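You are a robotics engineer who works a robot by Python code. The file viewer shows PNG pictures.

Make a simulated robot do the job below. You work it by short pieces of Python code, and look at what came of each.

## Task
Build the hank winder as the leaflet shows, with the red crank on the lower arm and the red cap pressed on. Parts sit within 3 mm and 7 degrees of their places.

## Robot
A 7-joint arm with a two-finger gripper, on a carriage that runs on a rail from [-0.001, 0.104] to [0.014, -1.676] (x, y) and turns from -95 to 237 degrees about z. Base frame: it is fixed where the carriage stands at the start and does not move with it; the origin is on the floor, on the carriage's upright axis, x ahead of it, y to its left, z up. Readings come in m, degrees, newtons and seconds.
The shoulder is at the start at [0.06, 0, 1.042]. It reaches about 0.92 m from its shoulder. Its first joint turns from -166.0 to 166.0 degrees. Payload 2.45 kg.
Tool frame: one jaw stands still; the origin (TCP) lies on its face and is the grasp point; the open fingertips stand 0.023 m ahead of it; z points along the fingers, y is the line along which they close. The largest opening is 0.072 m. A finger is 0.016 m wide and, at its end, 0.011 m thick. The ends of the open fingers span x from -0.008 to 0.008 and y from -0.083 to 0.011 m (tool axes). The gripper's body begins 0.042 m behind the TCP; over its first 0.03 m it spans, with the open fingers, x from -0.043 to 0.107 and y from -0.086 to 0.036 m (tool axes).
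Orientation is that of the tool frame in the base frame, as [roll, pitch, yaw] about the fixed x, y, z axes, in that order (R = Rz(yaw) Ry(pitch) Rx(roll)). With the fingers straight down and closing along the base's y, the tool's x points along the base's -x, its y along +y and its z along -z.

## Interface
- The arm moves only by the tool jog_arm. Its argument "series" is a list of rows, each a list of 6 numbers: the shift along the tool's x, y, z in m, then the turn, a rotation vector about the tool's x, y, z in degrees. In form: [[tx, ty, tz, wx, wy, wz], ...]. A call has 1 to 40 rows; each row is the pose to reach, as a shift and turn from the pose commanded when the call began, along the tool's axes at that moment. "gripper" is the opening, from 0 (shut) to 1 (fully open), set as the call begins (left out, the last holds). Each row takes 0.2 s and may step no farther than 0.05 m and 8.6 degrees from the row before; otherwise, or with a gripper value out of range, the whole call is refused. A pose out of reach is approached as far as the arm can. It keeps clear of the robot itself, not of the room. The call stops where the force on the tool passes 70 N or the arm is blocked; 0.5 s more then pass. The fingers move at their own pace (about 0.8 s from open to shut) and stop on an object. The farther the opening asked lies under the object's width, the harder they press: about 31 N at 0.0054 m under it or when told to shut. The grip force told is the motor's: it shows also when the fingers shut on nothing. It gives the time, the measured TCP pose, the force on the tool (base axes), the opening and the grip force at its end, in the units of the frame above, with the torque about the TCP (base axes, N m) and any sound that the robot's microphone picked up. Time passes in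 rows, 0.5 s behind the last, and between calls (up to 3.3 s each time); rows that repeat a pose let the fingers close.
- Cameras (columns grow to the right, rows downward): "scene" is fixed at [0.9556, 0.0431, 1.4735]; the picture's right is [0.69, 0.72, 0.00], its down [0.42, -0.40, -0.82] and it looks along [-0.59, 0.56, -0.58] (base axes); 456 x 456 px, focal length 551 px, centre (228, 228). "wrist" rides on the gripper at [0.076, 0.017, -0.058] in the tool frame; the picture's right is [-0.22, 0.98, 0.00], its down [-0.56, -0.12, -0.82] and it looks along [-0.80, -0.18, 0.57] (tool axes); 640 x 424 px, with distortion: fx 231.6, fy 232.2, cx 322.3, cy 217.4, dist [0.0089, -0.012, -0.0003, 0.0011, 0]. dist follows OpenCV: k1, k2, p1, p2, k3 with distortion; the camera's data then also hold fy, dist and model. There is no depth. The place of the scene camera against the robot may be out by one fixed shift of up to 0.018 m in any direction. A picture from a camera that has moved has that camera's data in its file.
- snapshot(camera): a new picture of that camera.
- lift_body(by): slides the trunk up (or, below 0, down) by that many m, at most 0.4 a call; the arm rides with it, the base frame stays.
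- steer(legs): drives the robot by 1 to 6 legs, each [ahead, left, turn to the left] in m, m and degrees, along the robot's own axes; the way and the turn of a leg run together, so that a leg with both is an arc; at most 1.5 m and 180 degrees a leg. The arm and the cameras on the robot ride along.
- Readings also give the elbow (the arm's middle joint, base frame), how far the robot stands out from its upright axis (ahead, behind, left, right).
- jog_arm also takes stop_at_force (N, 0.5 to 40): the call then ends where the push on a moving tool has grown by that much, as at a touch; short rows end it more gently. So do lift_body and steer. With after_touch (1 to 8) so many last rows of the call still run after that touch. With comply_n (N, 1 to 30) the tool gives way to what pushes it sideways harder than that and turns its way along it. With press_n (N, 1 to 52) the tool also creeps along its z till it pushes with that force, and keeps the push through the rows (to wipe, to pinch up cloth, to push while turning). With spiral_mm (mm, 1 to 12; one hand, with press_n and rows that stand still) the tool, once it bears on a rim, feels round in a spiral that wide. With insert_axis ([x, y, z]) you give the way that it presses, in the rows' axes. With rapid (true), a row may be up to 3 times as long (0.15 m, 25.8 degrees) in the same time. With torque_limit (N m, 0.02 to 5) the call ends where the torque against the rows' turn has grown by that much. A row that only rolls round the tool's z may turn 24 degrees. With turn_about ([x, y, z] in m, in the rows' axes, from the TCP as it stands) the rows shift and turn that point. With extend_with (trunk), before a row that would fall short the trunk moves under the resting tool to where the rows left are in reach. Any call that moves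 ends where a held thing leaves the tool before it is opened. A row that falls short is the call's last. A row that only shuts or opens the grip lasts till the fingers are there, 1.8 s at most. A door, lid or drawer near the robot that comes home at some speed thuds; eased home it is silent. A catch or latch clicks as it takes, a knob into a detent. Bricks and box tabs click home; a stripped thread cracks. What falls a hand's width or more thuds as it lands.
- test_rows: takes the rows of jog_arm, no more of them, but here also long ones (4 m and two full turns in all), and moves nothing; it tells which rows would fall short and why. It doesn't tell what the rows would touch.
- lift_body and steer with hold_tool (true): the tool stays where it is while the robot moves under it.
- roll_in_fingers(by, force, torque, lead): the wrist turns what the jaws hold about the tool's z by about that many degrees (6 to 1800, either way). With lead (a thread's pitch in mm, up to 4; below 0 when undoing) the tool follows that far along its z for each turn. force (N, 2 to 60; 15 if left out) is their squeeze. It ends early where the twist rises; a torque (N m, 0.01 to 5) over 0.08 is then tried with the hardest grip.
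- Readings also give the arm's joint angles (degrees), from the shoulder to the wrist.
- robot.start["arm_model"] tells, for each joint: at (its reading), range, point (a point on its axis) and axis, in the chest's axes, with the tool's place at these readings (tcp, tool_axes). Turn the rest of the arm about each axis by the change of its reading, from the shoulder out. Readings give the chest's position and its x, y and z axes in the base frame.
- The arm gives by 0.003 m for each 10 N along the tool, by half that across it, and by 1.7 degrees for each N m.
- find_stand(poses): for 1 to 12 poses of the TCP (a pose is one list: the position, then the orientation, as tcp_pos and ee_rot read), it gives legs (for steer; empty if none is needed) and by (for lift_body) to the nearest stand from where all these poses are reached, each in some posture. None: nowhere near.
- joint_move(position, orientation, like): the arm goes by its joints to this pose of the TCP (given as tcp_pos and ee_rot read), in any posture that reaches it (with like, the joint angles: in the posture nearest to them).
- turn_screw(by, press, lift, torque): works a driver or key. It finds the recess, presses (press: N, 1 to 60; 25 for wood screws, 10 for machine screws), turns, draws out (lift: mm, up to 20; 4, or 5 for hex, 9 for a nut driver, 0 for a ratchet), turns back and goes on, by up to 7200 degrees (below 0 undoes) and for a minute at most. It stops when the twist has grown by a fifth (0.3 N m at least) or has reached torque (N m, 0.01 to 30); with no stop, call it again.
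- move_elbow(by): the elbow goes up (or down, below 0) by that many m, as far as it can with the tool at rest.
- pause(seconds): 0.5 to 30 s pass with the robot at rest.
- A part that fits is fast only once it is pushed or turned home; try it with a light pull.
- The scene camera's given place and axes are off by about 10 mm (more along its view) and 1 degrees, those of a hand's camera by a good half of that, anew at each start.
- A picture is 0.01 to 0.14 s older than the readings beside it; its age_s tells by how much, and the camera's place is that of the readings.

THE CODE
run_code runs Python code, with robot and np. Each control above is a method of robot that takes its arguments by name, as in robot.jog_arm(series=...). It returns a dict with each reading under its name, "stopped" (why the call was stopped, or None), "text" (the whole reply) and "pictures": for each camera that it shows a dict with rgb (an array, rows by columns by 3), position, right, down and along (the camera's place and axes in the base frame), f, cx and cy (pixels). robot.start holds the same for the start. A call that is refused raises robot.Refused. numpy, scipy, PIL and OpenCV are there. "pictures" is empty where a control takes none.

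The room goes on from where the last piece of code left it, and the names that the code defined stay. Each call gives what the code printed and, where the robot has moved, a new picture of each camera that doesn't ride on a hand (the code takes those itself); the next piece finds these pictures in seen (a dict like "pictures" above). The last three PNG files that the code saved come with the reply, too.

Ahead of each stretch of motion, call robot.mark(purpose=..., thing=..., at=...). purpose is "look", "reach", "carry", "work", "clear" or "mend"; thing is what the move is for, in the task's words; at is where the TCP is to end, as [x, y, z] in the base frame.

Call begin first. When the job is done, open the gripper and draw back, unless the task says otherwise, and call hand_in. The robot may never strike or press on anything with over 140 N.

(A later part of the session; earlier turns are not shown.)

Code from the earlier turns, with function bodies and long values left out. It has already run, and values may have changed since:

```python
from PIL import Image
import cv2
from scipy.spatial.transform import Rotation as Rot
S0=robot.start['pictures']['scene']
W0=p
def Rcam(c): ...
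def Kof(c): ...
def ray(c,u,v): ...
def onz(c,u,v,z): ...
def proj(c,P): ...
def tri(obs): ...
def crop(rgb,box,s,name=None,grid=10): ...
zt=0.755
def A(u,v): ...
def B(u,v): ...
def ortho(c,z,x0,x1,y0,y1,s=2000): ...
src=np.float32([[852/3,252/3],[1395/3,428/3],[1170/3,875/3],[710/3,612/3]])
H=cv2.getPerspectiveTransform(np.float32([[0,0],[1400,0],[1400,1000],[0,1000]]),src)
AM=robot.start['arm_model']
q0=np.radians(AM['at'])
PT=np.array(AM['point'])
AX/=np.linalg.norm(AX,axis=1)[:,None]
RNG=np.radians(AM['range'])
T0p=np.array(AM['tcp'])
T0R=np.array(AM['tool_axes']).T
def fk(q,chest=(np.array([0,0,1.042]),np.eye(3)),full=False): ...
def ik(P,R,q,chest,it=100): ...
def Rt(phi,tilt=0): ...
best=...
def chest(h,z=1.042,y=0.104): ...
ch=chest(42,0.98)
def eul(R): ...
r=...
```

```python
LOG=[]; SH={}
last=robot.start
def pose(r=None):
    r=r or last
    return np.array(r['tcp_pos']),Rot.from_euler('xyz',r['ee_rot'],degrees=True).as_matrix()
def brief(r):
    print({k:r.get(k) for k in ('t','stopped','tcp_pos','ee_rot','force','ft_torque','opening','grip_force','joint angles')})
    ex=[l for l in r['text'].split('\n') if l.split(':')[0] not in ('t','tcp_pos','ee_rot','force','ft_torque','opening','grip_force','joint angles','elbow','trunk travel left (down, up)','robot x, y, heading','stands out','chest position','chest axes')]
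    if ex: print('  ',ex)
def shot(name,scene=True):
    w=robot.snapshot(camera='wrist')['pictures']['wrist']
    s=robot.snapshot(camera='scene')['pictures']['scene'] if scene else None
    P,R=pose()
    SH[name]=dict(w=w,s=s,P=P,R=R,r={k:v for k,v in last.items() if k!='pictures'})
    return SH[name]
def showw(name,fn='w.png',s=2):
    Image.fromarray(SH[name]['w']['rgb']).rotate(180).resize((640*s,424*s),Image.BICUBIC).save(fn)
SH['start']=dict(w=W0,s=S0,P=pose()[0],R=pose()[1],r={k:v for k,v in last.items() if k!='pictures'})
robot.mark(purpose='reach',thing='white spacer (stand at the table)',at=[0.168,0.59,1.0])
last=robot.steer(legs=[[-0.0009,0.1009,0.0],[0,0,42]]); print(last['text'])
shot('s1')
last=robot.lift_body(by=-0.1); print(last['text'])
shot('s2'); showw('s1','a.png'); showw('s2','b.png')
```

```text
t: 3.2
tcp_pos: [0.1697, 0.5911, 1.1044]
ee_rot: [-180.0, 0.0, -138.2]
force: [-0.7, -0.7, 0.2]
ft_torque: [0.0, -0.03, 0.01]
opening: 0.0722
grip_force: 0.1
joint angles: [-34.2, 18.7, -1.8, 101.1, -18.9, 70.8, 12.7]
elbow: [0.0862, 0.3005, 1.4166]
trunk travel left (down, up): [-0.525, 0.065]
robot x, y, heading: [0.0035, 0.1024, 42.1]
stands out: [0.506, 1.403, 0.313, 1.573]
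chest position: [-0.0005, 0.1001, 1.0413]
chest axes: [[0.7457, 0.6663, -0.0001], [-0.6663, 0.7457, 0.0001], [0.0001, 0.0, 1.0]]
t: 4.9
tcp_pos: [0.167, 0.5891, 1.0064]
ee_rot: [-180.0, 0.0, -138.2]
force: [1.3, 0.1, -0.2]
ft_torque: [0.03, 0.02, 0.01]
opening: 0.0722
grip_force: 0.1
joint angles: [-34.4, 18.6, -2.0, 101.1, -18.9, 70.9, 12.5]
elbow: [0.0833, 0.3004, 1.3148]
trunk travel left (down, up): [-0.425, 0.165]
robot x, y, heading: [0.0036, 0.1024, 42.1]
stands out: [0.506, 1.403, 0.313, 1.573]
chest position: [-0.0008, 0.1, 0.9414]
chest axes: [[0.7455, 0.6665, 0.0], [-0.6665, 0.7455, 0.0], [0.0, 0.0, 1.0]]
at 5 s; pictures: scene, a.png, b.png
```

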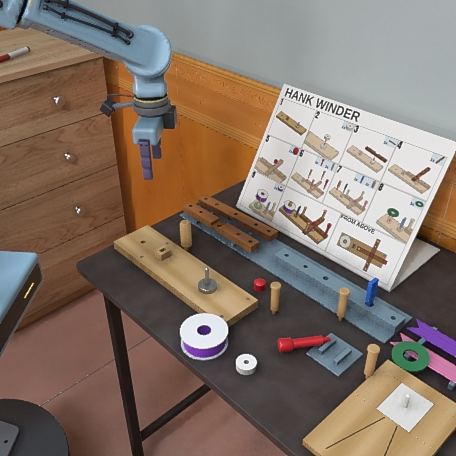

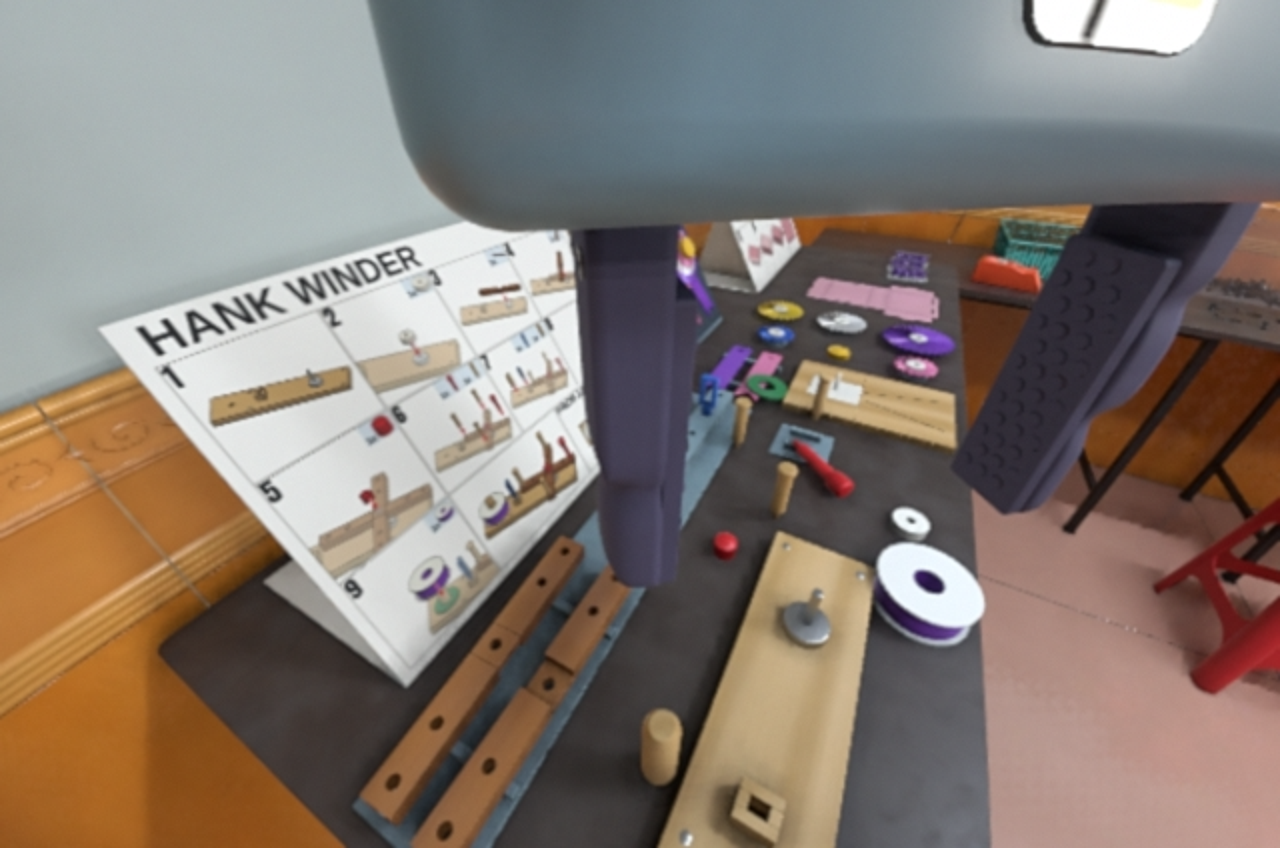

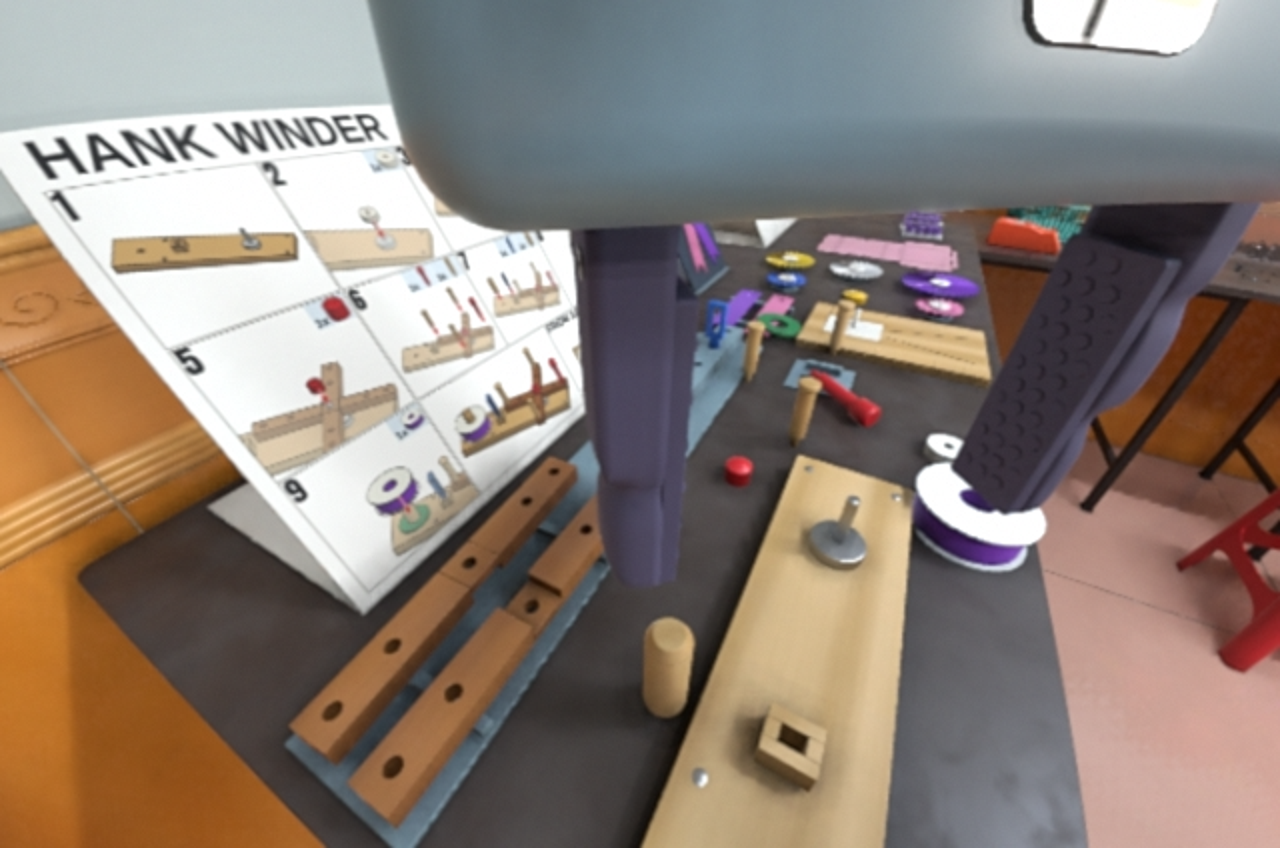

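```python
from scipy.spatial.transform import Slerp
CMD=[np.array([0.1678,0.5897,1.005]),Rt(221.8)]
HIST=[]
def plan(wps,v=0.04,w=7.5,blend=0.03,acc=3,vend=None):
    "wps: list of (P,R); returns list of poses, smooth path from CMD"
    Ps=[CMD[0]]+[np.array(a[0],float) for a in wps]; Rs=[CMD[1]]
    for a in wps: Rs.append(a[1] if a[1] is not None else Rs[-1])
    seg=[max(np.linalg.norm(Ps[i+1]-Ps[i])/v,np.degrees(Rot.from_matrix(Rs[i].T@Rs[i+1]).magnitude())/w,1e-6) for i in range(len(wps))]
    s=np.r_[0,np.cumsum(seg)]; sl=Slerp(s,Rot.from_matrix(np.array(Rs)))
    Pa=np.array(Ps)
    def lin(t): return np.array([np.interp(t,s,Pa[:,k]) for k in range(3)])
    def at(t):
        t=min(max(t,0),s[-1])
        for i in range(1,len(s)-1):
            b=min(blend/v,0.45*seg[i-1],0.45*seg[i])
            if abs(t-s[i])<b:
                u=(t-s[i]+b)/(2*b)
                return (1-u)**2*lin(s[i]-b)+2*u*(1-u)*Pa[i]+u*u*lin(s[i]+b),sl(t).as_matrix()
        return lin(t),sl(t).as_matrix()
    L=s[-1]
    n=1
    while True:
        k=np.arange(n); sp=np.minimum(1,np.minimum((k+1)/acc,(n-k)/acc))
        if sp.sum()>=L: break
        n+=1
    ts=np.cumsum(sp)/sp.sum()*L
    return [at(t) for t in ts]
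def rows_of(poses):
    P0,R0=CMD
    return [[float(x) for x in np.r_[R0.T@(P-P0),np.degrees(Rot.from_matrix(R0.T@R).as_rotvec())]] for P,R in poses]
def run(poses,quiet=False,**kw):
    global last
    rows=rows_of(poses)
    last=robot.jog_arm(series=rows,**kw)
    P,R=pose()
    if last['stopped'] is None and not any(k in kw for k in ('press_n','comply_n')):
        CMD[0],CMD[1]=poses[-1][0].copy(),poses[-1][1].copy()
    else:
        CMD[0],CMD[1]=P,R
        print('RESYNC')
    HIST.append((CMD[0].copy(),CMD[1].copy(),P,R,last['joint angles'],last['chest position']))
    if not quiet:
        brief(last); print('  meas-cmd mm',((P-CMD[0])*1000).round(1),'deg',np.degrees(Rot.from_matrix(R@CMD[1].T).as_rotvec()).round(2),'chest',last['chest position'])
    return last
def go(wps,v=0.04,w=7.5,blend=0.03,acc=3,hold=0,**kw):
    ps=plan(wps,v,w,blend,acc); ps+= [ps[-1]]*hold
    return run(ps,**kw)
def test(wps,**k):
    ps=plan(wps,**k); r=robot.test_rows(series=rows_of(ps[:40])); print(len(ps),r['text']); return r
def shot(name,scene=True):
    w=robot.snapshot(camera='wrist')['pictures']['wrist']
    s=robot.snapshot(camera='scene')['pictures']['scene'] if scene else None
    P,R=pose()
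    SH[name]=dict(w=w,s=s,P=P,R=R,C=CMD[0].copy(),CR=CMD[1].copy(),r={k:v for k,v in last.items() if k!='pictures'})
    return SH[name]
def op(m): return float(np.clip(m/0.0722,0,1))
test([([0.36,0.54,0.93],Rt(245))])
robot.mark(purpose='reach',thing='white spacer',at=[0.52,0.495,0.782])
go([([0.36,0.54,0.93],Rt(245))],gripper=op(0.05))
shot('s3'); showw('s3','a.png')
go([([0.515,0.492,0.85],Rt(262))])
shot('s4'); showw('s4','b.png')
```

```text
8 every row is in reach
{'t': 7.0, 'stopped': None, 'tcp_pos': [0.3597, 0.5397, 0.9296], 'ee_rot': [179.9, -0.1, -114.7], 'force': [0.1, -0.1, 0.4], 'ft_torque': [-0.03, 0.02, 0.02], 'opening': 0.05, 'grip_force': 0.0, 'joint angles': [-10.1, 28.9, -0.2, 98.7, -16.4, 61.4, -30.2]}
   ["joints allow a turn about the tool's z of: [320.0, -170.0]"]
  meas-cmd mm [-0.3 -0.3 -0.4] deg [-0.05  0.13  0.3 ] chest [-0.0008, 0.0999, 0.9414]
{'t': 8.7, 'stopped': None, 'tcp_pos': [0.5159, 0.4918, 0.8498], 'ee_rot': [179.7, -0.1, -98.2], 'force': [-0.2, -0.1, 0.1], 'ft_torque': [0.0, -0.04, -0.02], 'opening': 0.05, 'grip_force': 0.1, 'joint angles': [7.3, 44.6, 3.6, 84.2, -19.3, 60.5, -59.1]}
   ["joints allow a turn about the tool's z of: [330.0, -130.0]"]
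  meas-cmd mm [ 0.9 -0.2 -0.2] deg [-0.06  0.31 -0.2 ] chest [-0.0008, 0.1, 0.9414]
at 9 s; pictures: scene, a.png, b.png
```

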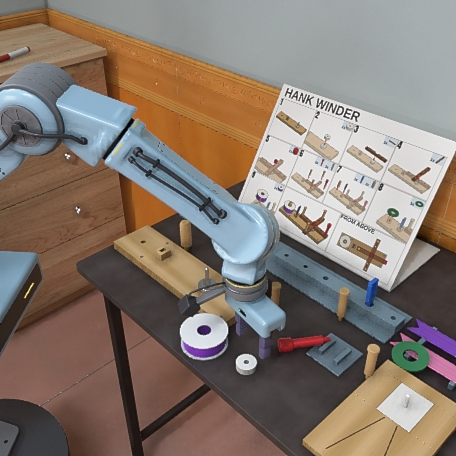

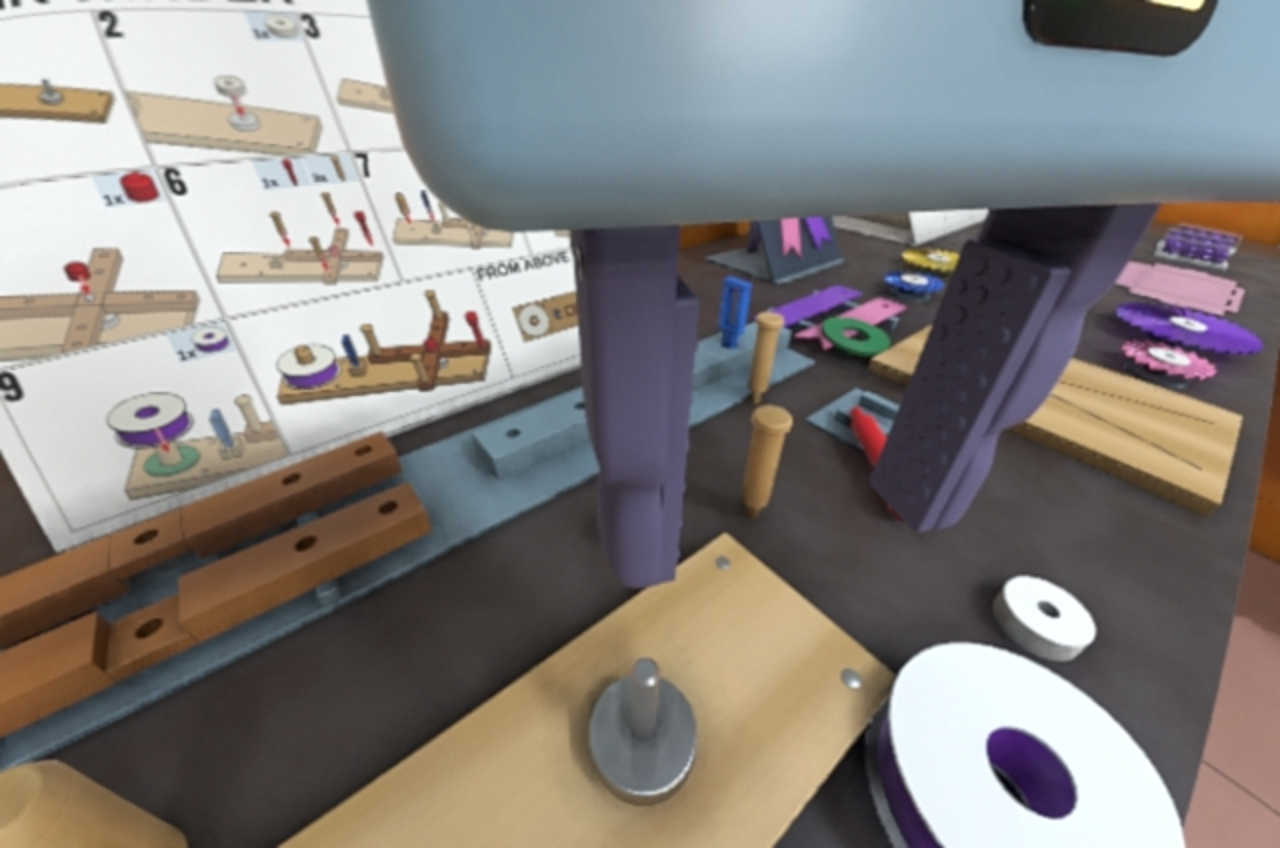

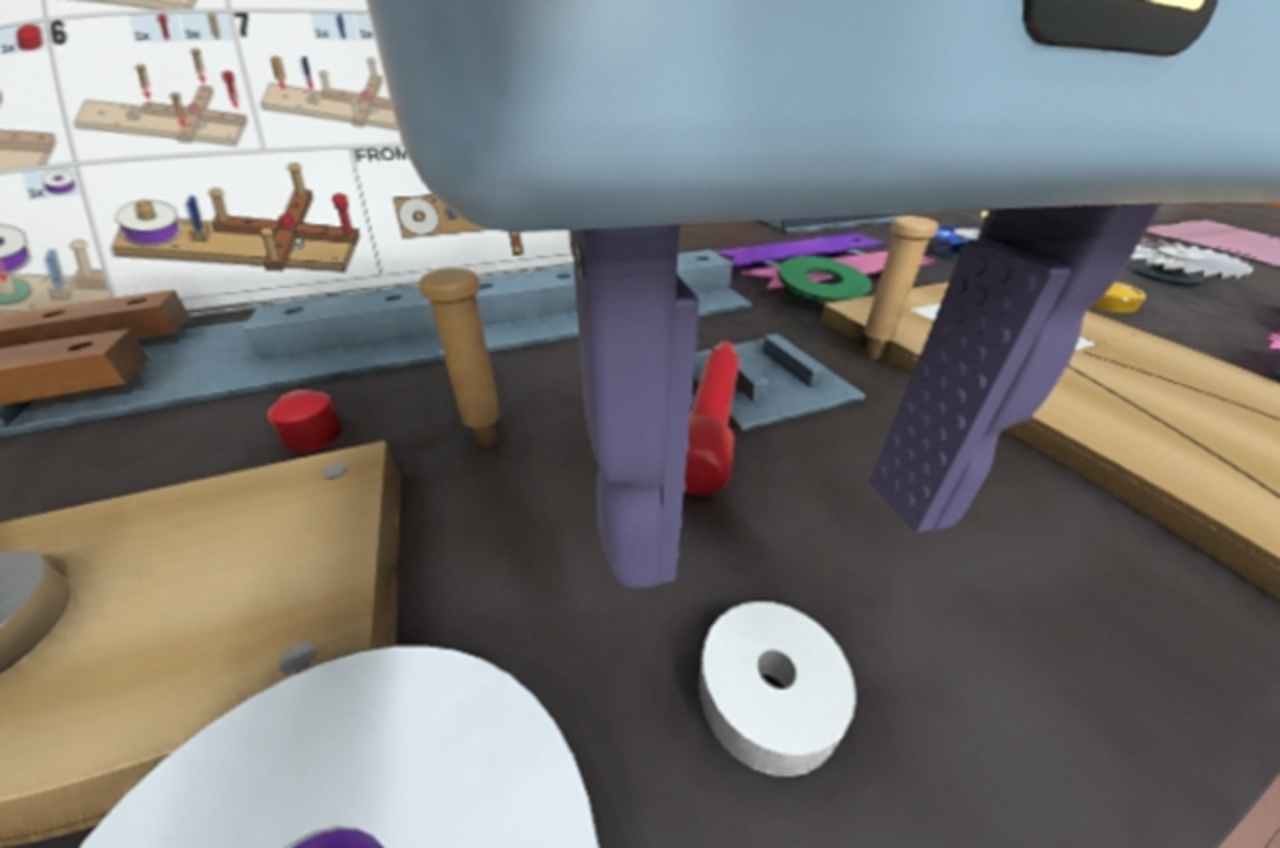

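```python
from scipy.optimize import least_squares
from scipy.ndimage import map_coordinates, gaussian_filter
# nominal mount from the given data
ms=[];Rs_=[]
for n in ['start','s1','s2','s3','s4']:
    s=SH[n]; ms.append(s['R'].T@(s['w']['position']-s['P'])); Rs_.append(s['R'].T@Rcam(s['w']))
print(np.array(ms)); M0=np.mean(ms,0); MR0=Rot.from_matrix(np.array(Rs_)).mean().as_matrix(); print(M0,MR0)
SR0=Rot.from_matrix(Rcam(S0)).as_matrix()
for n in ['s1','s2','start']:
    SH[n]['CR']=Rt(221.8) if n!='start' else Rt(180)
SH['s2']['C']=np.array([0.1678,0.5897,1.005]); SH['s1']['C']=np.array([0.1681,0.5898,1.1049]); SH['start']['C']=np.array([0.4522,0.2527,1.105])
def D(U,V): return (639.25-U/2,423.25-V/2)
def S3(U,V): return ((U+.5)/3-.5,(V+.5)/3-.5)
OBS={
's1':dict(U1=D(393,782),U2=D(436,723),U3=D(496,645),U4=D(542,581),U5=D(565,550),L1=D(445,831),L2=D(488,766),L3=D(548,684),L4=D(593,611),SCa=D(685,838),SCb=D(786,546),SCc=D(861,576),sp=D(911,519),spool=D(929,581),bc=D(778,532),lbl=D(405,686),p1t=D(787,469),b2a=D(783,401),b2b=D(956,441)),
's2':dict(U1=D(332,711),U2=D(392,646),U3=D(469,563),U4=D(527,501),U5=D(553,472),L1=D(393,767),L2=D(453,692),L3=D(532,606),L4=D(587,529),SCa=D(700,777),SCb=D(808,468),SCc=D(897,497),sp=D(945,445),bc=D(799,455),lbl=D(364,612),p1t=D(809,384),b2a=D(797,337)),
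's3':dict(U3=D(146,537),U4=D(291,479),U5=D(363,450),L3=D(148,628),L4=D(305,543),L5=D(388,508),SCb=D(723,563),SCc=D(850,678),sp=D(1048,609),spool=D(1031,772),bc=D(726,533),lbl=D(57,551),R1=D(513,433),p1t=D(772,417),b2a=D(871,361),p2t=D(770,318)),
's4':dict(U5=D(141,303),L5=D(80,346),SCb=D(334,470),SCc=D(297,657),sp=D(776,668),bc=D(386,441),R1=D(293,310),R2=D(393,297),p1t=D(450,281),b2a=D(823,305),p3t=D(914,223),plc=D(864,397)),
'start':dict(sp=(1015/2-.25,43/2-.25),b2a=(440+(1199-335+.5)/6-.5,(1139-476+.5)/6-.5),plc=(440+(1199-597+.5)/6-.5,(1139-577+.5)/6-.5),p3t=(440+(1199-388+.5)/6-.5,(1139-333+.5)/6-.5)),
'scene':dict(U1=A(740,96),U2=A(818,135),U3=A(951,203),U4=A(1091,276),U5=A(1182,320),L1=A(633,146),L2=A(706,188),L3=A(834,285),L4=A(966,343),L5=A(1050,394),SCa=A(470,406),SCb=A(1035,797),SCc=A(850,919),sp=B(38,732),spool=A(729,1016),bc=A(1105,805),lbl=S3(710,612),R1=B(279,91),R2=B(394,158),p1t=B(214,269),p2t=B(628,305),p3t=B(802,648),b2a=B(890,716),plc=B(591,819))}
del OBS['s1']['b2b']
PAR={'mount':np.zeros(6),'scam':np.zeros(6)}
def toolpose(n,par=None):
    par=par or PAR; s=SH[n]
    P=0.5*(s['P']+s['C']); R=Rot.from_matrix(np.array([s['R'],s['CR']])).mean().as_matrix()
    d=par.get('d_'+n)
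    if d is not None: P=P+d[:3]; R=Rot.from_rotvec(d[3:]).as_matrix()@R
    return P,R
def mkcam(base,pos,R):
    c=dict(base); c['position']=pos; c['right'],c['down'],c['along']=R.T; return c
def cam(n,par=None):
    par=par or PAR
    if n.startswith('scene'):
        base=S0 if n=='scene' else SH[n[6:]]['s']
        return mkcam(base,S0['position']+par['scam'][:3],Rot.from_rotvec(par['scam'][3:]).as_matrix()@SR0)
    if n.startswith('tool:'):
        return mkcam(SH[n[5:]]['w'],M0+par['mount'][:3],Rot.from_rotvec(par['mount'][3:]).as_matrix()@MR0)
    P,R=toolpose(n,par)
    return mkcam(SH[n]['w'],P+R@(M0+par['mount'][:3]),R@Rot.from_rotvec(par['mount'][3:]).as_matrix()@MR0)
names=sorted({k for o in OBS.values() for k in o})
for k in names: PAR[k]=tri([(cam(n),*o[k]) for n,o in OBS.items() if k in o])[0]
for n in OBS:
    if n!='scene': PAR['d_'+n]=np.zeros(6)
def solve(keys,resf,loss='soft_l1',nfev=30):
    sz=[len(PAR[k]) for k in keys]; ix=np.r_[0,np.cumsum(sz)]
    def un(x):
        par=dict(PAR)
        for i,k in enumerate(keys): par[k]=x[ix[i]:ix[i+1]]
        return par
    r=least_squares(lambda x:resf(un(x)),np.concatenate([PAR[k] for k in keys]),loss=loss,x_scale=1e-3,max_nfev=nfev)
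    PAR.update(un(r.x))
    try: sd=np.sqrt(np.diag(np.linalg.inv(r.jac.T@r.jac)))
    except Exception: sd=np.full(len(r.x),np.nan)
    return r,{k:sd[ix[i]:ix[i+1]] for i,k in enumerate(keys)}
def priors(par,keys):
    out=[]
    for k in keys:
        if k=='mount': out.append(par[k]/np.r_[[0.004]*3,[np.radians(0.6)]*3])
        elif k=='scam': out.append(par[k]/np.r_[[0.015]*3,[np.radians(1)]*3])
        elif k.startswith('d_'): out.append(par[k]/np.r_[[0.0005]*3,[np.radians(0.12)]*3])
    return np.concatenate(out) if out else np.zeros(0)
keys=list(PAR)
def res1(par):
    out=[priors(par,keys)]
    for n,o in OBS.items():
        out.append(((proj(cam(n,par),[par[k] for k in o])-np.array(list(o.values())))/0.4).ravel())
    return np.concatenate(out)
r,sd=solve(keys,res1)
print('rms',np.sqrt(np.mean(r.fun**2)))
for k in keys: print(k,PAR[k],(sd[k]*1000).round(1))
```

```text
[[ 0.0759  0.0175 -0.0581]
 [ 0.0761  0.0165 -0.0589]
 [ 0.0736  0.0173 -0.057 ]
 [ 0.074   0.0162 -0.0573]
 [ 0.0759  0.0161 -0.0583]]
[ 0.0751  0.0167 -0.0579] [[-0.2178 -0.559  -0.8001]
 [ 0.976  -0.1251 -0.1783]
 [-0.0004 -0.8197  0.5728]]
rms 0.8192867500772697
mount [-0.0153  0.0051  0.0134  0.0072  0.0009  0.0048] [ 1.6  1.6 14.1  2.6  4.3  2.9]
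scam [-0.0001 -0.008   0.0046  0.0017 -0.0001  0.0056] [ 5.4  5.2 13.7  6.2  4.2  3.4]
L1 [0.1278 0.6991 0.7971] [ 1.5  1.5 14.3]
L2 [0.1639 0.6994 0.7978] [ 1.4  1.4 14.3]
L3 [0.2239 0.6988 0.7908] [ 1.5  1.3 14.2]
L4 [0.284  0.6984 0.7999] [ 1.5  1.4 14.2]
L5 [0.3201 0.6976 0.8005] [ 1.5  1.5 14.2]
R1 [0.3987 0.7225 0.7957] [ 1.5  1.7 14.2]
R2 [0.4483 0.7235 0.7958] [ 1.6  2.4 14.3]
SCa [0.1945 0.5765 0.7894] [ 1.4  1.3 14.2]
SCb [0.4343 0.5774 0.7915] [ 1.5  1.5 14.2]
SCc [0.4347 0.5118 0.7913] [ 1.5  1.4 14.2]
U1 [0.1287 0.7443 0.7984] [ 1.5  1.7 14.4]
U2 [0.1649 0.747  0.7976] [ 1.5  1.6 14.3]
U3 [0.2247 0.7491 0.7986] [ 1.5  1.4 14.3]
U4 [0.2849 0.7516 0.7998] [ 1.5  1.4 14.3]
U5 [0.321  0.7551 0.799 ] [ 1.5  1.5 14.3]
b2a [0.6902 0.6449 0.7865] [ 2.2  2.1 14.3]
bc [0.4492 0.5888 0.7909] [ 1.5  1.5 14.2]
lbl [0.175  0.7983 0.7759] [ 1.6  1.7 14.3]
p1t [0.4824 0.598  0.8423] [ 1.5  1.6 14.2]
p2t [0.5741 0.6722 0.8443] [ 1.9  1.9 14.3]
p3t [0.6845 0.5972 0.8447] [ 2.2  2.  14.2]
plc [0.6515 0.5665 0.7764] [ 2.1  1.9 14.3]
sp [0.5352 0.4738 0.786 ] [ 1.7  1.6 14.2]
spool [0.4465 0.46   0.8022] [ 1.6  1.5 14.1]
d_s1 [-0.0005 -0.0002 -0.     -0.0007  0.0023  0.0012] [0.7 0.5 0.5 1.7 2.2 1.6]
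d_s2 [ 0.0008  0.0003 -0.      0.0009 -0.0005  0.0001] [0.8 0.5 0.4 2.  1.8 1.6]
d_s3 [ 0.0006  0.0002 -0.0009 -0.0013 -0.0043 -0.0037] [0.7 0.4 0.7 2.1 3.1 2. ]
d_s4 [-0.0005 -0.0004  0.0006  0.0006  0.0011 -0.001 ] [0.8 0.6 0.7 2.  2.3 1.8]
d_start [-0.0001 -0.      0.      0.0003 -0.0006  0.0016] [0.5 0.5 0.5 2.  2.2 2.3]
at 9 s; pictures: none, as the robot has not moved
```

```python
for n in ['start','s1','s2','s3','s4']:
    s=SH[n]; Rc=Rot.from_matrix(Rcam(s['w'])).as_matrix()
    chs=(np.array(s['r']['chest position']),np.array(s['r']['chest axes']).T)
    Pf,Rf=fk(np.radians(s['r']['joint angles']),chs)
    Rtool=Rc@MR0.T; Pt=s['w']['position']-Rtool@np.array([0.076,0.017,-0.058])
    f=lambda R:np.degrees(Rot.from_matrix(R@s['CR'].T).as_rotvec()).round(2)
    print(n,'read',((s['P']-s['C'])*1e3).round(1),f(s['R']),'cam',((Pt-s['C'])*1e3).round(1),f(Rtool),'fk',((Pf-s['C'])*1e3).round(1),f(Rf))
def ud(uv): return np.c_[(639.25-uv[:,0])*2,(423.25-uv[:,1])*2]
pts=[[0.008,-0.0722,0.023],[-0.008,-0.0722,0.023],[0.008,-0.05,0.023],[-0.008,-0.05,0.023],[0.008,0,0.023],[0.008,0.011,0.023]]
print(ud(proj(cam('tool:s4',{'mount':np.zeros(6)}),pts)).round(0)); print(ud(proj(cam('tool:s4'),pts)).round(0))
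def zoomw(n,U0,V0,U1,V1,s=4,fn='a.png',gain=1,marks=None,lines=None):
    "crop in display coords (rotated, 2x)"
    im=Image.fromarray(np.clip(SH[n]['w']['rgb']*float(gain),0,255).astype(np.uint8)).rotate(180).crop((U0//2,V0//2,U1//2,V1//2)); im=im.resize((im.width*2*s,im.height*2*s),Image.BICUBIC)
    a=np.array(im)
    if marks is not None:
        for U,V in ud(np.atleast_2d(marks)):
            x,y=(U+.5-U0//2*2)*s-.5,(V+.5-V0//2*2)*s-.5
            if np.isfinite(x) and abs(x)<1e4 and abs(y)<1e4: cv2.circle(a,(int(round(x*16)),int(round(y*16))),20,(0,255,0),-1,cv2.LINE_AA,4)
    Image.fromarray(a).save(fn)
zoomw('s4',560,200,1180,620,2,'a.png',1.6); zoomw('start',560,180,1280,620,2,'b.png',2)
```

```text
start read [ 0.8 -0.3 -0.5] [0.  0.1 0. ] cam [ 1.   0.2 -0.3] [-0.03 -0.03  0.  ] fk [-0.2 -0.3  0.6] [ 0.06 -0.07 -0.  ]
s1 read [ 1.6  1.3 -0.5] [-0. -0.  0.] cam [1.9 0.9 0.4] [-0.05 -0.01  0.01] fk [ 0.1  0.1 -0.8] [-0.01  0.02 -0.12]
s2 read [-0.8 -0.6  1.4] [-0. -0.  0.] cam [0.7 1.2 0.3] [-0.04  0.03  0.03] fk [-0.3 -0.2  0. ] [ 0.   -0.03  0.06]
s3 read [-0.3 -0.3 -0.4] [-0.05  0.13  0.3 ] cam [ 1.3  1.2 -1. ] [-0.02  0.12  0.3 ] fk [-0.8  0.1 -0.7] [-0.04  0.06  0.3 ]
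s4 read [ 0.9 -0.2 -0.2] [-0.06  0.31 -0.2 ] cam [ 1.8 -0.4 -0.1] [-0.14  0.4  -0.25] fk [-0.4 -0.8 -0.8] [-0.15  0.44 -0.2 ]
[[922. 483.]
 [881. 443.]
 [843. 497.]
 [809. 455.]
 [642. 532.]
 [592. 541.]]
[[1011.  483.]
 [ 953.  437.]
 [ 922.  500.]
 [ 871.  450.]
 [ 685.  543.]
 [ 625.  554.]]
at 9 s; pictures: a.png, b.png
```

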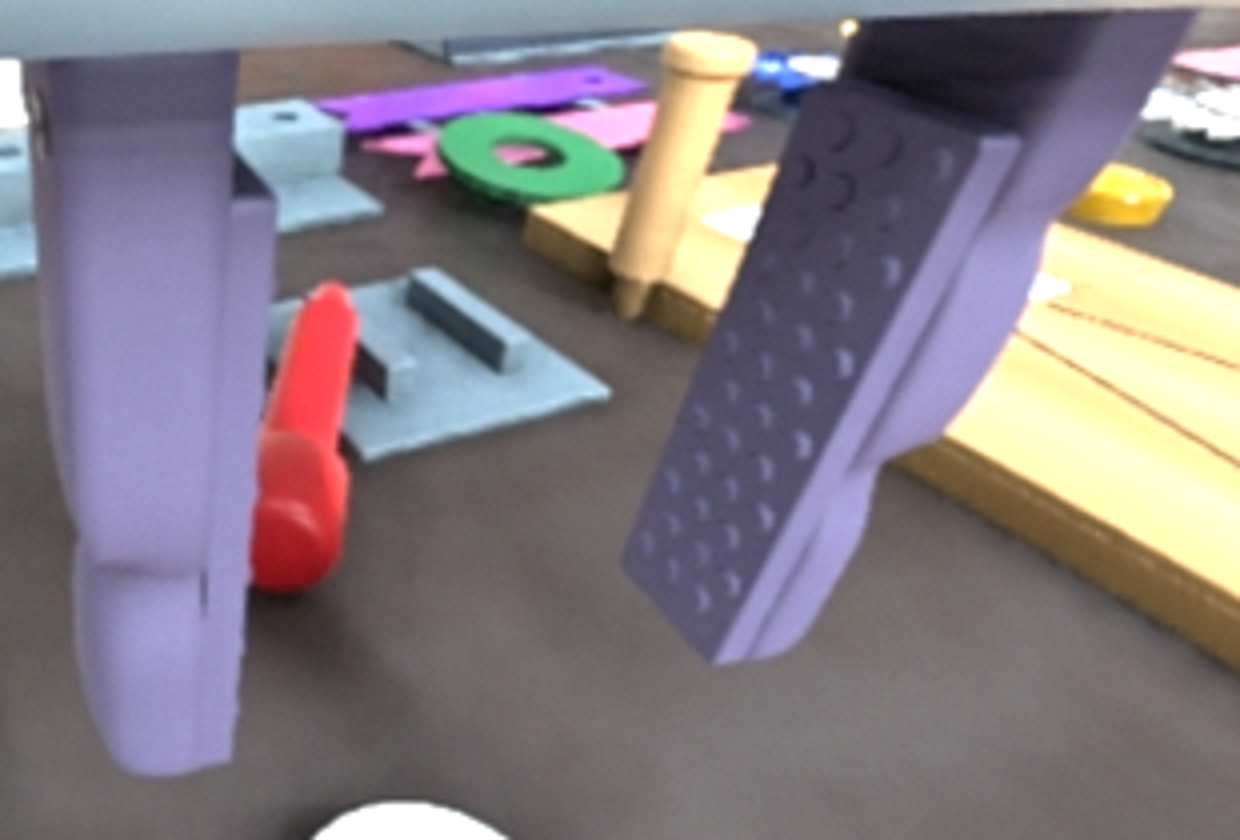

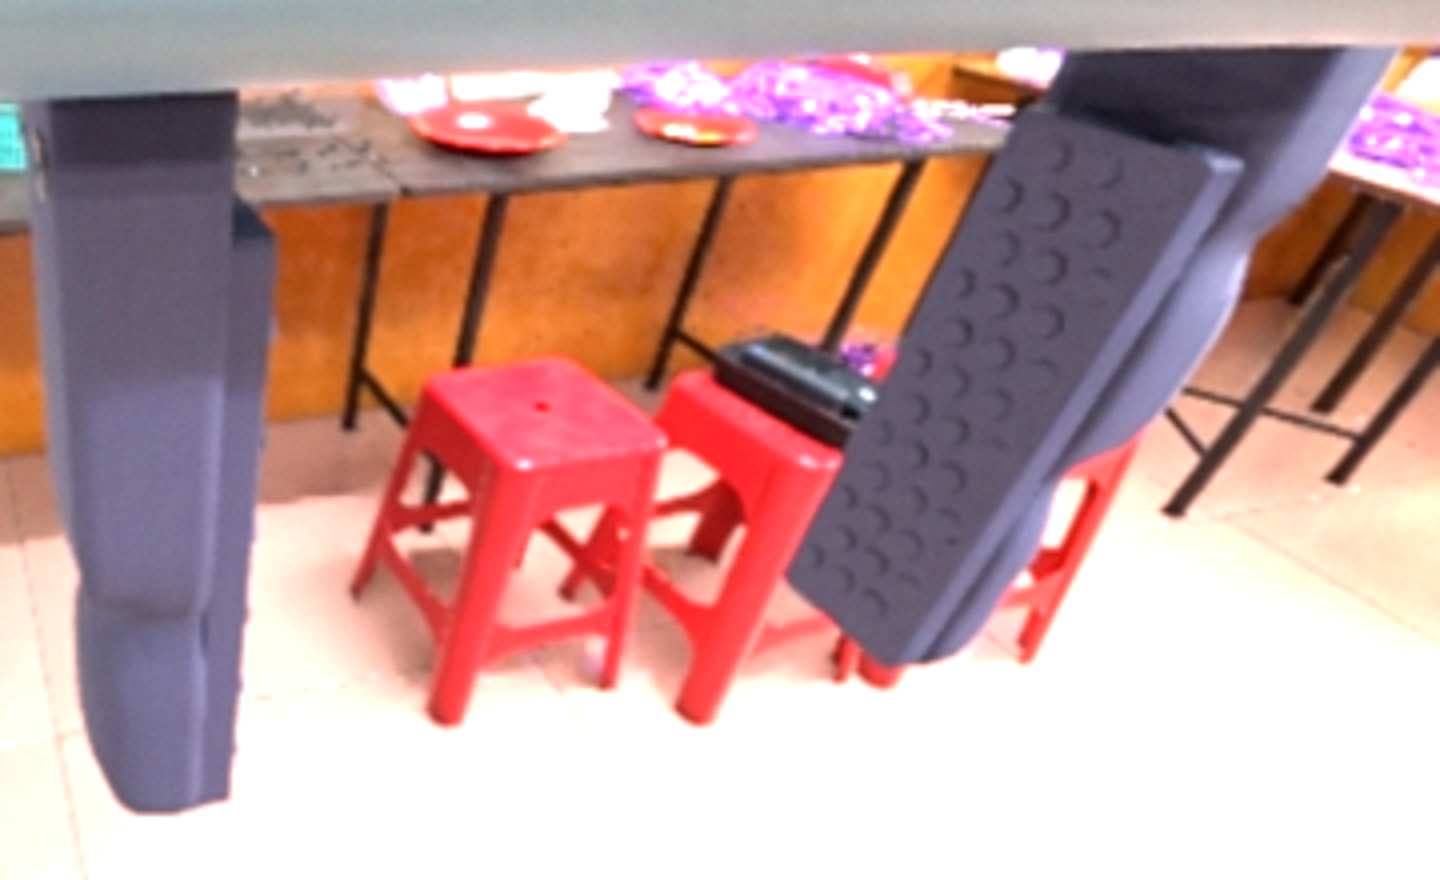

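```python
def measpose(s):
    Rc=Rot.from_matrix(Rcam(s['w'])).as_matrix()
    Pf,Rf=fk(np.radians(s['r']['joint angles']),(np.array(s['r']['chest position']),np.array(s['r']['chest axes']).T))
    Rtool=Rc@MR0.T; Pt=s['w']['position']-Rtool@M0
    R=Rot.from_matrix(np.array([s['R'],Rtool,Rf])).mean(weights=[1,1.5,0.7]).as_matrix()
    return (s['P']+Pt+1.5*(Pf+np.array([0.0006,0.0003,0.0003])))/3.5,R
def toolpose(n,par=None):
    par=par or PAR; s=SH[n]
    if 'mp' not in s: s['mp']=measpose(s)
    P,R=s['mp']
    d=par.get('d_'+n)
    if d is not None: P=P+d[:3]; R=Rot.from_rotvec(d[3:]).as_matrix()@R
    return P,R
def priors(par,keys):
    out=[]
    for k in keys:
        if k=='mount': out.append(par[k]/np.r_[[0.015]*3,[np.radians(0.7)]*3])
        elif k=='scam': out.append(par[k]/np.r_[[0.015]*3,[np.radians(1)]*3])
        elif k.startswith('d_'): out.append(par[k]/np.r_[[0.0004]*3,[np.radians(0.04)]*3])
    return np.concatenate(out) if out else np.zeros(0)
def Z(x,y,U0,V0,s): return D((x+.5)/s-.5+U0,(y+.5)/s-.5+V0)
FO=[([1,-0.0722],Z(887,668,560,180,2)),([-1,-0.0722],Z(784,574,560,180,2)),([1,-0.05],Z(716,665,560,200,2)),([-1,-0.05],Z(621,564,560,200,2)),([1,0],Z(231,799,560,180,2))]
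PAR['fing']=np.array([0.008,0.0,0.023,0.0])
def fres(par):
    hw,off,zt_,xo=par['fing']
    pts=[[a[0]*hw+xo,a[1]+(off if a[1]==0 else -off),zt_] for a,_ in FO]
    return np.r_[((proj(cam('tool:s4',par),pts)-np.array([b for _,b in FO]))/0.4).ravel(),(hw-0.008)/0.0005,off/0.0005,(zt_-0.023)/0.0004,xo/0.0002]
keys=list(PAR)
r,sd=solve(keys,lambda par:np.r_[res1(par),fres(par)],nfev=60)
print('rms',np.sqrt(np.mean(r.fun**2)),fres(PAR))
for k in keys: print(k,PAR[k],(sd[k]*1000).round(1))
```

```text
rms 0.8690759473959133 [-2.2527 -0.6039  0.5455 -0.946   1.3779  0.5435 -0.2682  0.6315 -0.1246  0.1333 -0.6927  2.0547  0.0105  0.024 ]
mount [-0.0177  0.0037  0.0057  0.0037  0.004   0.0004] [0.6 0.6 0.8 1.5 2.  1.7]
scam [ 0.0162 -0.0015  0.0129 -0.0036  0.0105  0.0132] [4.  3.5 4.6 4.9 3.4 2.5]
L1 [0.128  0.6988 0.8076] [0.8 0.9 1.9]
L2 [0.1639 0.6995 0.8078] [0.8 0.9 1.7]
L3 [0.2237 0.6996 0.7995] [0.8 0.7 1.1]
L4 [0.2839 0.6997 0.8078] [0.8 0.8 1.1]
L5 [0.3201 0.7001 0.8074] [0.8 0.9 1.1]
R1 [0.399  0.7255 0.8018] [0.8 1.1 1.1]
R2 [0.4489 0.7268 0.8015] [0.9 1.9 1.4]
SCa [0.195  0.5777 0.7986] [0.8 0.6 1.5]
SCb [0.4353 0.5797 0.7979] [0.7 0.7 1.1]
SCc [0.4358 0.5138 0.798 ] [0.7 0.6 1.1]
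U1 [0.1287 0.7444 0.8075] [0.8 1.1 1.8]
U2 [0.1647 0.747  0.8072] [0.8 1.  1.6]
U3 [0.2243 0.7497 0.8074] [0.8 0.8 1.1]
U4 [0.2845 0.7529 0.8078] [0.8 0.8 1.2]
U5 [0.3211 0.7573 0.8059] [0.8 0.9 1.1]
b2a [0.693  0.6494 0.7905] [1.3 1.3 1.4]
bc [0.4502 0.5913 0.7971] [0.7 0.7 1.1]
lbl [0.1745 0.7979 0.7856] [0.9 1.2 1.3]
p1t [0.4839 0.6008 0.8486] [0.8 0.7 1. ]
p2t [0.5763 0.6764 0.8491] [1.1 1.1 1.3]
p3t [0.6882 0.6015 0.8494] [1.3 1.1 1.3]
plc [0.6544 0.5701 0.7808] [1.2 1.1 1.4]
sp [0.5375 0.4763 0.7911] [0.9 0.7 1.3]
spool [0.4484 0.462  0.8085] [1.  0.6 1.3]
d_s1 [-0.0014 -0.     -0.0001 -0.0001  0.0004  0.001 ] [0.6 0.3 0.4 0.7 0.8 1.1]
d_s2 [ 0.0002  0.0003  0.0003  0.0003 -0.0001 -0.    ] [0.5 0.4 0.4 0.8 0.7 0.7]
d_s3 [ 0.0009 -0.0003 -0.0004 -0.0003 -0.0003 -0.0039] [0.6 0.3 0.4 0.7 0.8 1.4]
d_s4 [-0.0002  0.0001  0.0003  0.0002  0.0001  0.0001] [0.5 0.4 0.4 0.7 0.7 0.7]
d_start [ 0.     -0.     -0.0001 -0.0001  0.      0.0002] [0.4 0.4 0.4 0.7 0.7 0.7]
fing [0.0077 0.001  0.023  0.    ] [0.1 0.3 0.4 0.2]
at 9 s; pictures: none, as the robot has not moved
```

```python
def img_of(n):
    if n=='scene': return S0['rgb']
    if n.startswith('scene:'): return SH[n[6:]]['s']['rgb']
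    if n.startswith('tool:'): n=n[5:]
    return SH[n]['w']['rgb']
_lin={}
def limg(n):
    if n not in _lin: _lin[n]=(img_of(n).astype(float)/255)**1.5*255
    return _lin[n]
def find_edges(n,uv,nr,rng=2.0,thr=4.0):
    im=limg(n); ts=np.arange(-rng-0.75,rng+0.76,0.25)
    tg=np.c_[-nr[:,1],nr[:,0]]
    prof=0
    for o in (-0.5,0,0.5):
        X=uv[:,0,None]+ts*nr[:,0,None]+o*tg[:,0,None]; Y=uv[:,1,None]+ts*nr[:,1,None]+o*tg[:,1,None]
        prof=prof+np.stack([map_coordinates(im[...,c],[Y,X],order=1,mode='nearest') for c in range(3)],-1)/3
    g=np.linalg.norm(prof[:,6:]-prof[:,:-6],axis=-1)/1.5; tt=ts[3:-3]
    k=g.argmax(1); ok=(k>0)&(k<len(tt)-1)&(g.max(1)>thr)&(uv[:,0]>2)&(uv[:,0]<im.shape[1]-3)&(uv[:,1]>2)&(uv[:,1]<im.shape[0]-3)
    kk=np.clip(k,1,len(tt)-2); i=np.arange(len(k)); a,b,c=g[i,kk-1],g[i,kk],g[i,kk+1]
    t=tt[kk]+0.25*0.5*(a-c)/np.minimum(a-2*b+c,-1e-9)
    return uv+t[:,None]*nr,ok
# curve generators: f(par,cam)-> Nx3 polyline
def basis(a):
    a=np.array(a,float); a/=np.linalg.norm(a); e=np.cross([0,1,0] if abs(a[1])<0.9 else [1,0,0],a); e/=np.linalg.norm(e); return e,np.cross(a,e),a
def circ(C,r,c,a0=0,a1=360,N=32,ax=(0,0,1)):
    "angles measured from the direction toward the camera"
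    e1,e2,a=basis(ax); d=c['position']-C; th=np.arctan2(d@e2,d@e1)+np.radians(np.linspace(a0,a1,N))
    return C+r*(np.cos(th)[:,None]*e1+np.sin(th)[:,None]*e2)
def sil(C0,C1,r,c,side,N=10):
    C0=np.array(C0,float);C1=np.array(C1,float); a=C1-C0; a/=np.linalg.norm(a); d=c['position']-C0; d-=a*(a@d); L=np.linalg.norm(d); d/=L
    o=r*(d*r/L+side*np.cross(a,d)*np.sqrt(1-(r/L)**2))
    return C0+o+np.linspace(0,1,N)[:,None]*(C1-C0)
def seg(A_,B_,N=10): return np.array(A_)+np.linspace(0,1,N)[:,None]*(np.array(B_)-np.array(A_))
def nrm(uv):
    t=np.gradient(uv,axis=0); t/=np.linalg.norm(t,axis=1)[:,None]+1e-12; return np.c_[-t[:,1],t[:,0]]
class E:
    def __init__(s,n,f,sig=0.5,rng=None,thr=4.0): s.n,s.f,s.sig,s.rng,s.thr=n,f,sig,rng,thr
    def search(s,rng):
        c=cam(s.n); uv=proj(c,s.f(PAR,c)); s.nr=nrm(uv); s.tg,s.ok=find_edges(s.n,uv,s.nr,min(rng,s.rng or 99),s.thr)
        L=np.linalg.norm(np.diff(uv,axis=0),axis=1).sum()
        s.w=min(1,np.sqrt(min(L/3,12)/len(uv)))/s.sig
    def res(s,par,cams):
        c=cams[s.n]; uv=proj(c,s.f(par,c)); return (((uv-s.tg)*s.nr).sum(1)*s.w)[s.ok]
def efit(Es,keys,extra=None,rngs=(3,2,1.5),show=True,nfev=15):
    ns={e.n for e in Es}
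    def rf(par):
        cams={n:cam(n,par) for n in ns}
        return np.concatenate([e.res(par,cams) for e in Es]+[priors(par,keys)]+([np.atleast_1d(extra(par))] if extra else []))
    for g in rngs:
        for e in Es: e.search(g)
        r,sd=solve(keys,rf,nfev=nfev)
    if show:
        cams={n:cam(n) for n in ns}
        print('px rms',{n:round(float(np.sqrt(np.mean(np.concatenate([e.res(PAR,cams)/e.w for e in Es if e.n==n])**2))),2) for n in ns})
        for k in keys: print(k,(PAR[k]*1000).round(2),'+-',(sd[k]*1000).round(2))
    return r
def overlay(Es,n,s=None,pad=12,size=700,gain=1.0,found=True):
    c=cam(n); cur=[proj(c,e.f(PAR,c)) for e in Es if e.n==n]; al=np.vstack(cur); im=img_of(n); H_,W_=im.shape[:2]
    x0,y0=np.maximum(al.min(0)-pad,0).astype(int); x1,y1=np.minimum(al.max(0)+pad,[W_,H_]).astype(int)
    s=s or max(1,int(size/max(x1-x0,y1-y0)))
    a=np.array(Image.fromarray(np.clip(im[y0:y1,x0:x1]*gain,0,255).astype(np.uint8)).resize(((x1-x0)*s,(y1-y0)*s),Image.BICUBIC))
    for uv in cur:
        for q in (uv-[x0,y0]+.5)*s-.5:
            if np.abs(q).max()<1e4: cv2.circle(a,(int(q[0]*16),int(q[1]*16)),22,(0,255,0),-1,cv2.LINE_AA,4)
    return a if n.startswith('scene') else a[::-1,::-1]
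def sheet(ims,fn='a.png',W=1500):
    rows=[];cur=[];w=0
    for a in ims:
        if w+a.shape[1]>W and cur: rows.append(cur);cur=[];w=0
        cur.append(a);w+=a.shape[1]+4
    rows.append(cur)
    Ht=sum(max(a.shape[0] for a in r)+4 for r in rows); Wt=max(sum(a.shape[1]+4 for a in r) for r in rows)
    out=np.full((Ht,Wt,3),255,np.uint8);y=0
    for r in rows:
        x=0
        for a in r: out[y:y+a.shape[0],x:x+a.shape[1]]=a;x+=a.shape[1]+4
        y+=max(a.shape[0] for a in r)+4
    Image.fromarray(out).save(fn)
def priors(par,keys):
    out=[]
    for k in keys:
        if k=='mount': out.append(par[k]/np.r_[[0.015]*3,[np.radians(0.7)]*3])
        elif k=='scam': out.append(par[k]/np.r_[[0.015]*3,[np.radians(1)]*3])
        elif k.startswith('d_'): out.append(par[k]/np.r_[[0.0005]*3,[np.radians(0.12)]*3])
    return np.concatenate(out) if out else np.zeros(0)
V3=lambda *a:np.array(a,float)
PAR['spc']=np.r_[PAR['sp'],0.016,0.0043,0.779]
ES=[]
for n in ['s4','s3','s1','start','scene']:
    ES+=[E(n,lambda p,c:circ(p['spc'][:3],p['spc'][3],c,95,265)),E(n,lambda p,c:circ(p['spc'][:3],p['spc'][4],c),rng=2),E(n,lambda p,c:circ(V3(*p['spc'][:2],p['spc'][5]),p['spc'][3],c,-70,70))]
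efit(ES,['spc'])
PAR['spl']=np.r_[PAR['spool'],0.04,0.011,0.779]
EL=[]
for n in ['s3','s1','scene']:
    EL+=[E(n,lambda p,c:circ(p['spl'][:3],p['spl'][3],c,N=48)),E(n,lambda p,c:circ(p['spl'][:3],p['spl'][4],c),rng=2)]
EL+=[E(n,lambda p,c:circ(V3(*p['spl'][:2],p['spl'][5]),p['spl'][3],c,-50,50)) for n in ['s2','scene']]+[E('s4',lambda p,c:circ(p['spl'][:3],p['spl'][3],c,100,260))]
efit(EL,['spl'],rngs=(5,3,2))
print('flange',tri([(cam('s3'),*D(643,733)),(cam('s2'),*D(837,541)),(cam('s1'),*D(807,621)),(cam('scene'),*A(752,700))]))
print('pintop',tri([(cam('s3'),*D(645,668)),(cam('s2'),*D(853,499)),(cam('s1'),*D(818,594)),(cam('scene'),*A(747,582))]))
sheet([overlay(ES,n,size=360) for n in ['s4','s3','s1','scene']]+[overlay(EL,n,size=480) for n in ['s3','s2','scene']])
```

```text
px rms {'start': 0.17, 's1': 0.31, 's4': 0.23, 's3': 0.43, 'scene': 0.21}
spc [537.4  476.06 791.22  17.1    4.33 779.64] +- [0.09 0.06 0.17 0.08 0.06 0.23]
px rms {'s1': 0.21, 's4': 0.71, 's3': 0.24, 's2': 1.29, 'scene': 0.46}
spl [448.83 462.19 808.44  41.12  12.25 782.7 ] +- [0.11 0.09 0.13 0.11 0.08 0.48]
flange (array([0.3612, 0.5462, 0.8051]), [0.0007, 0.0006, 0.0008, 0.0])
pintop (array([0.3607, 0.5465, 0.8452]), [0.0008, 0.0004, 0.0011, 0.0002])
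at 9 s; pictures: a.png
```

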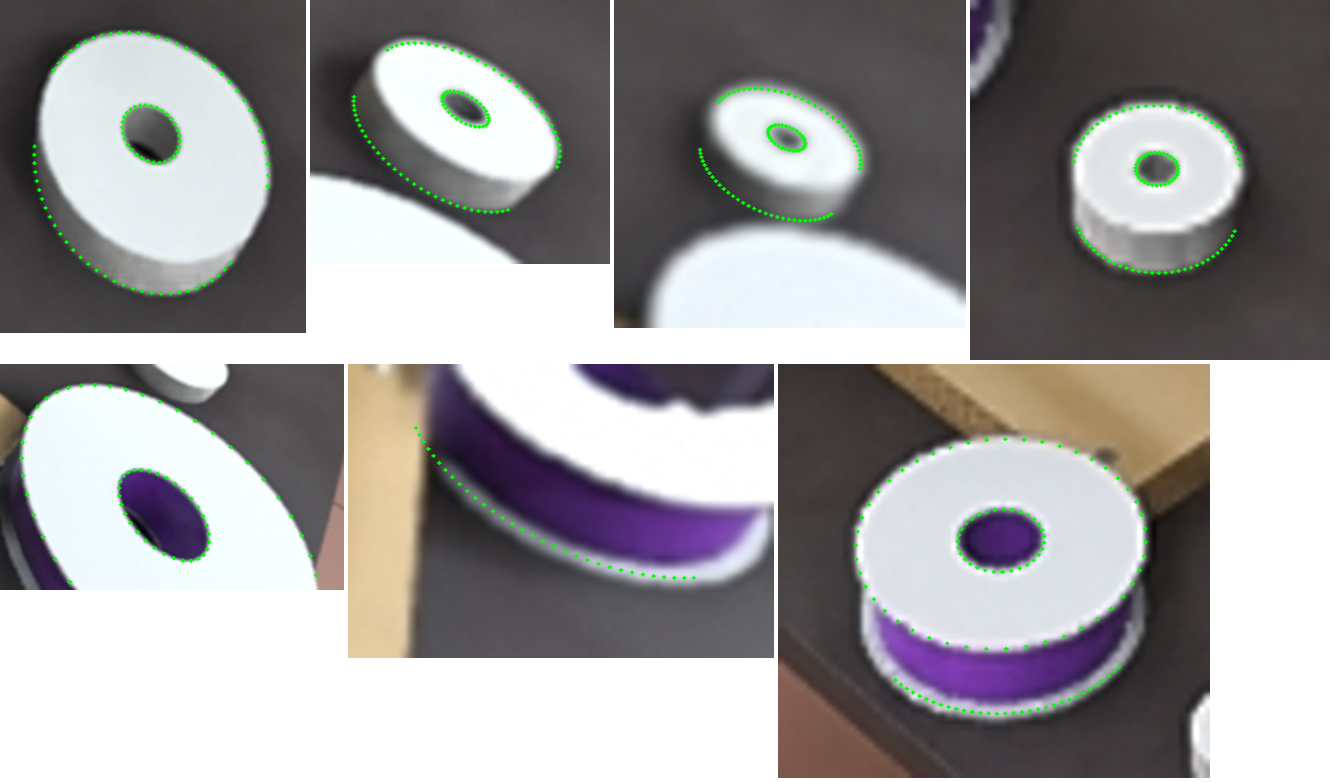

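```python
ZT=0.7795
R=Rt(262); c=V3(0.5374,0.4761,ZT+0.003+0.023); G=c+R[:,1]*(0.017+0.0015)
robot.mark(purpose='reach',thing='white spacer',at=list(G))
go([(G+[0,0,0.02],R),(G,R)],v=0.02,blend=0.008,acc=2)
shot('s5')
def grip(g,n=1,**kw): return run([(CMD[0].copy(),CMD[1].copy())]*n,gripper=g,**kw)
ES5=[E('s5',lambda p,c:circ(p['spc'][:3],p['spc'][3],c,-180,180)),E('s5',lambda p,c:circ(p['spc'][:3],p['spc'][4],c))]
sheet([overlay(ES5,'s5',pad=40)])
```

```text
{'t': 9.9, 'stopped': None, 'tcp_pos': [0.5193, 0.4774, 0.8046], 'ee_rot': [179.7, -0.1, -98.3], 'force': [-0.2, 0.0, -0.4], 'ft_torque': [-0.05, -0.02, -0.01], 'opening': 0.05, 'grip_force': 0.1, 'joint angles': [8.6, 47.7, 3.6, 86.8, -17.7, 53.4, -57.7]}
   ["joints allow a turn about the tool's z of: [330.0, -140.0]"]
  meas-cmd mm [ 0.2 -1.3 -0.9] deg [-0.06  0.31 -0.3 ] chest [-0.0009, 0.1, 0.9414]
at 10 s; pictures: scene, a.png
```

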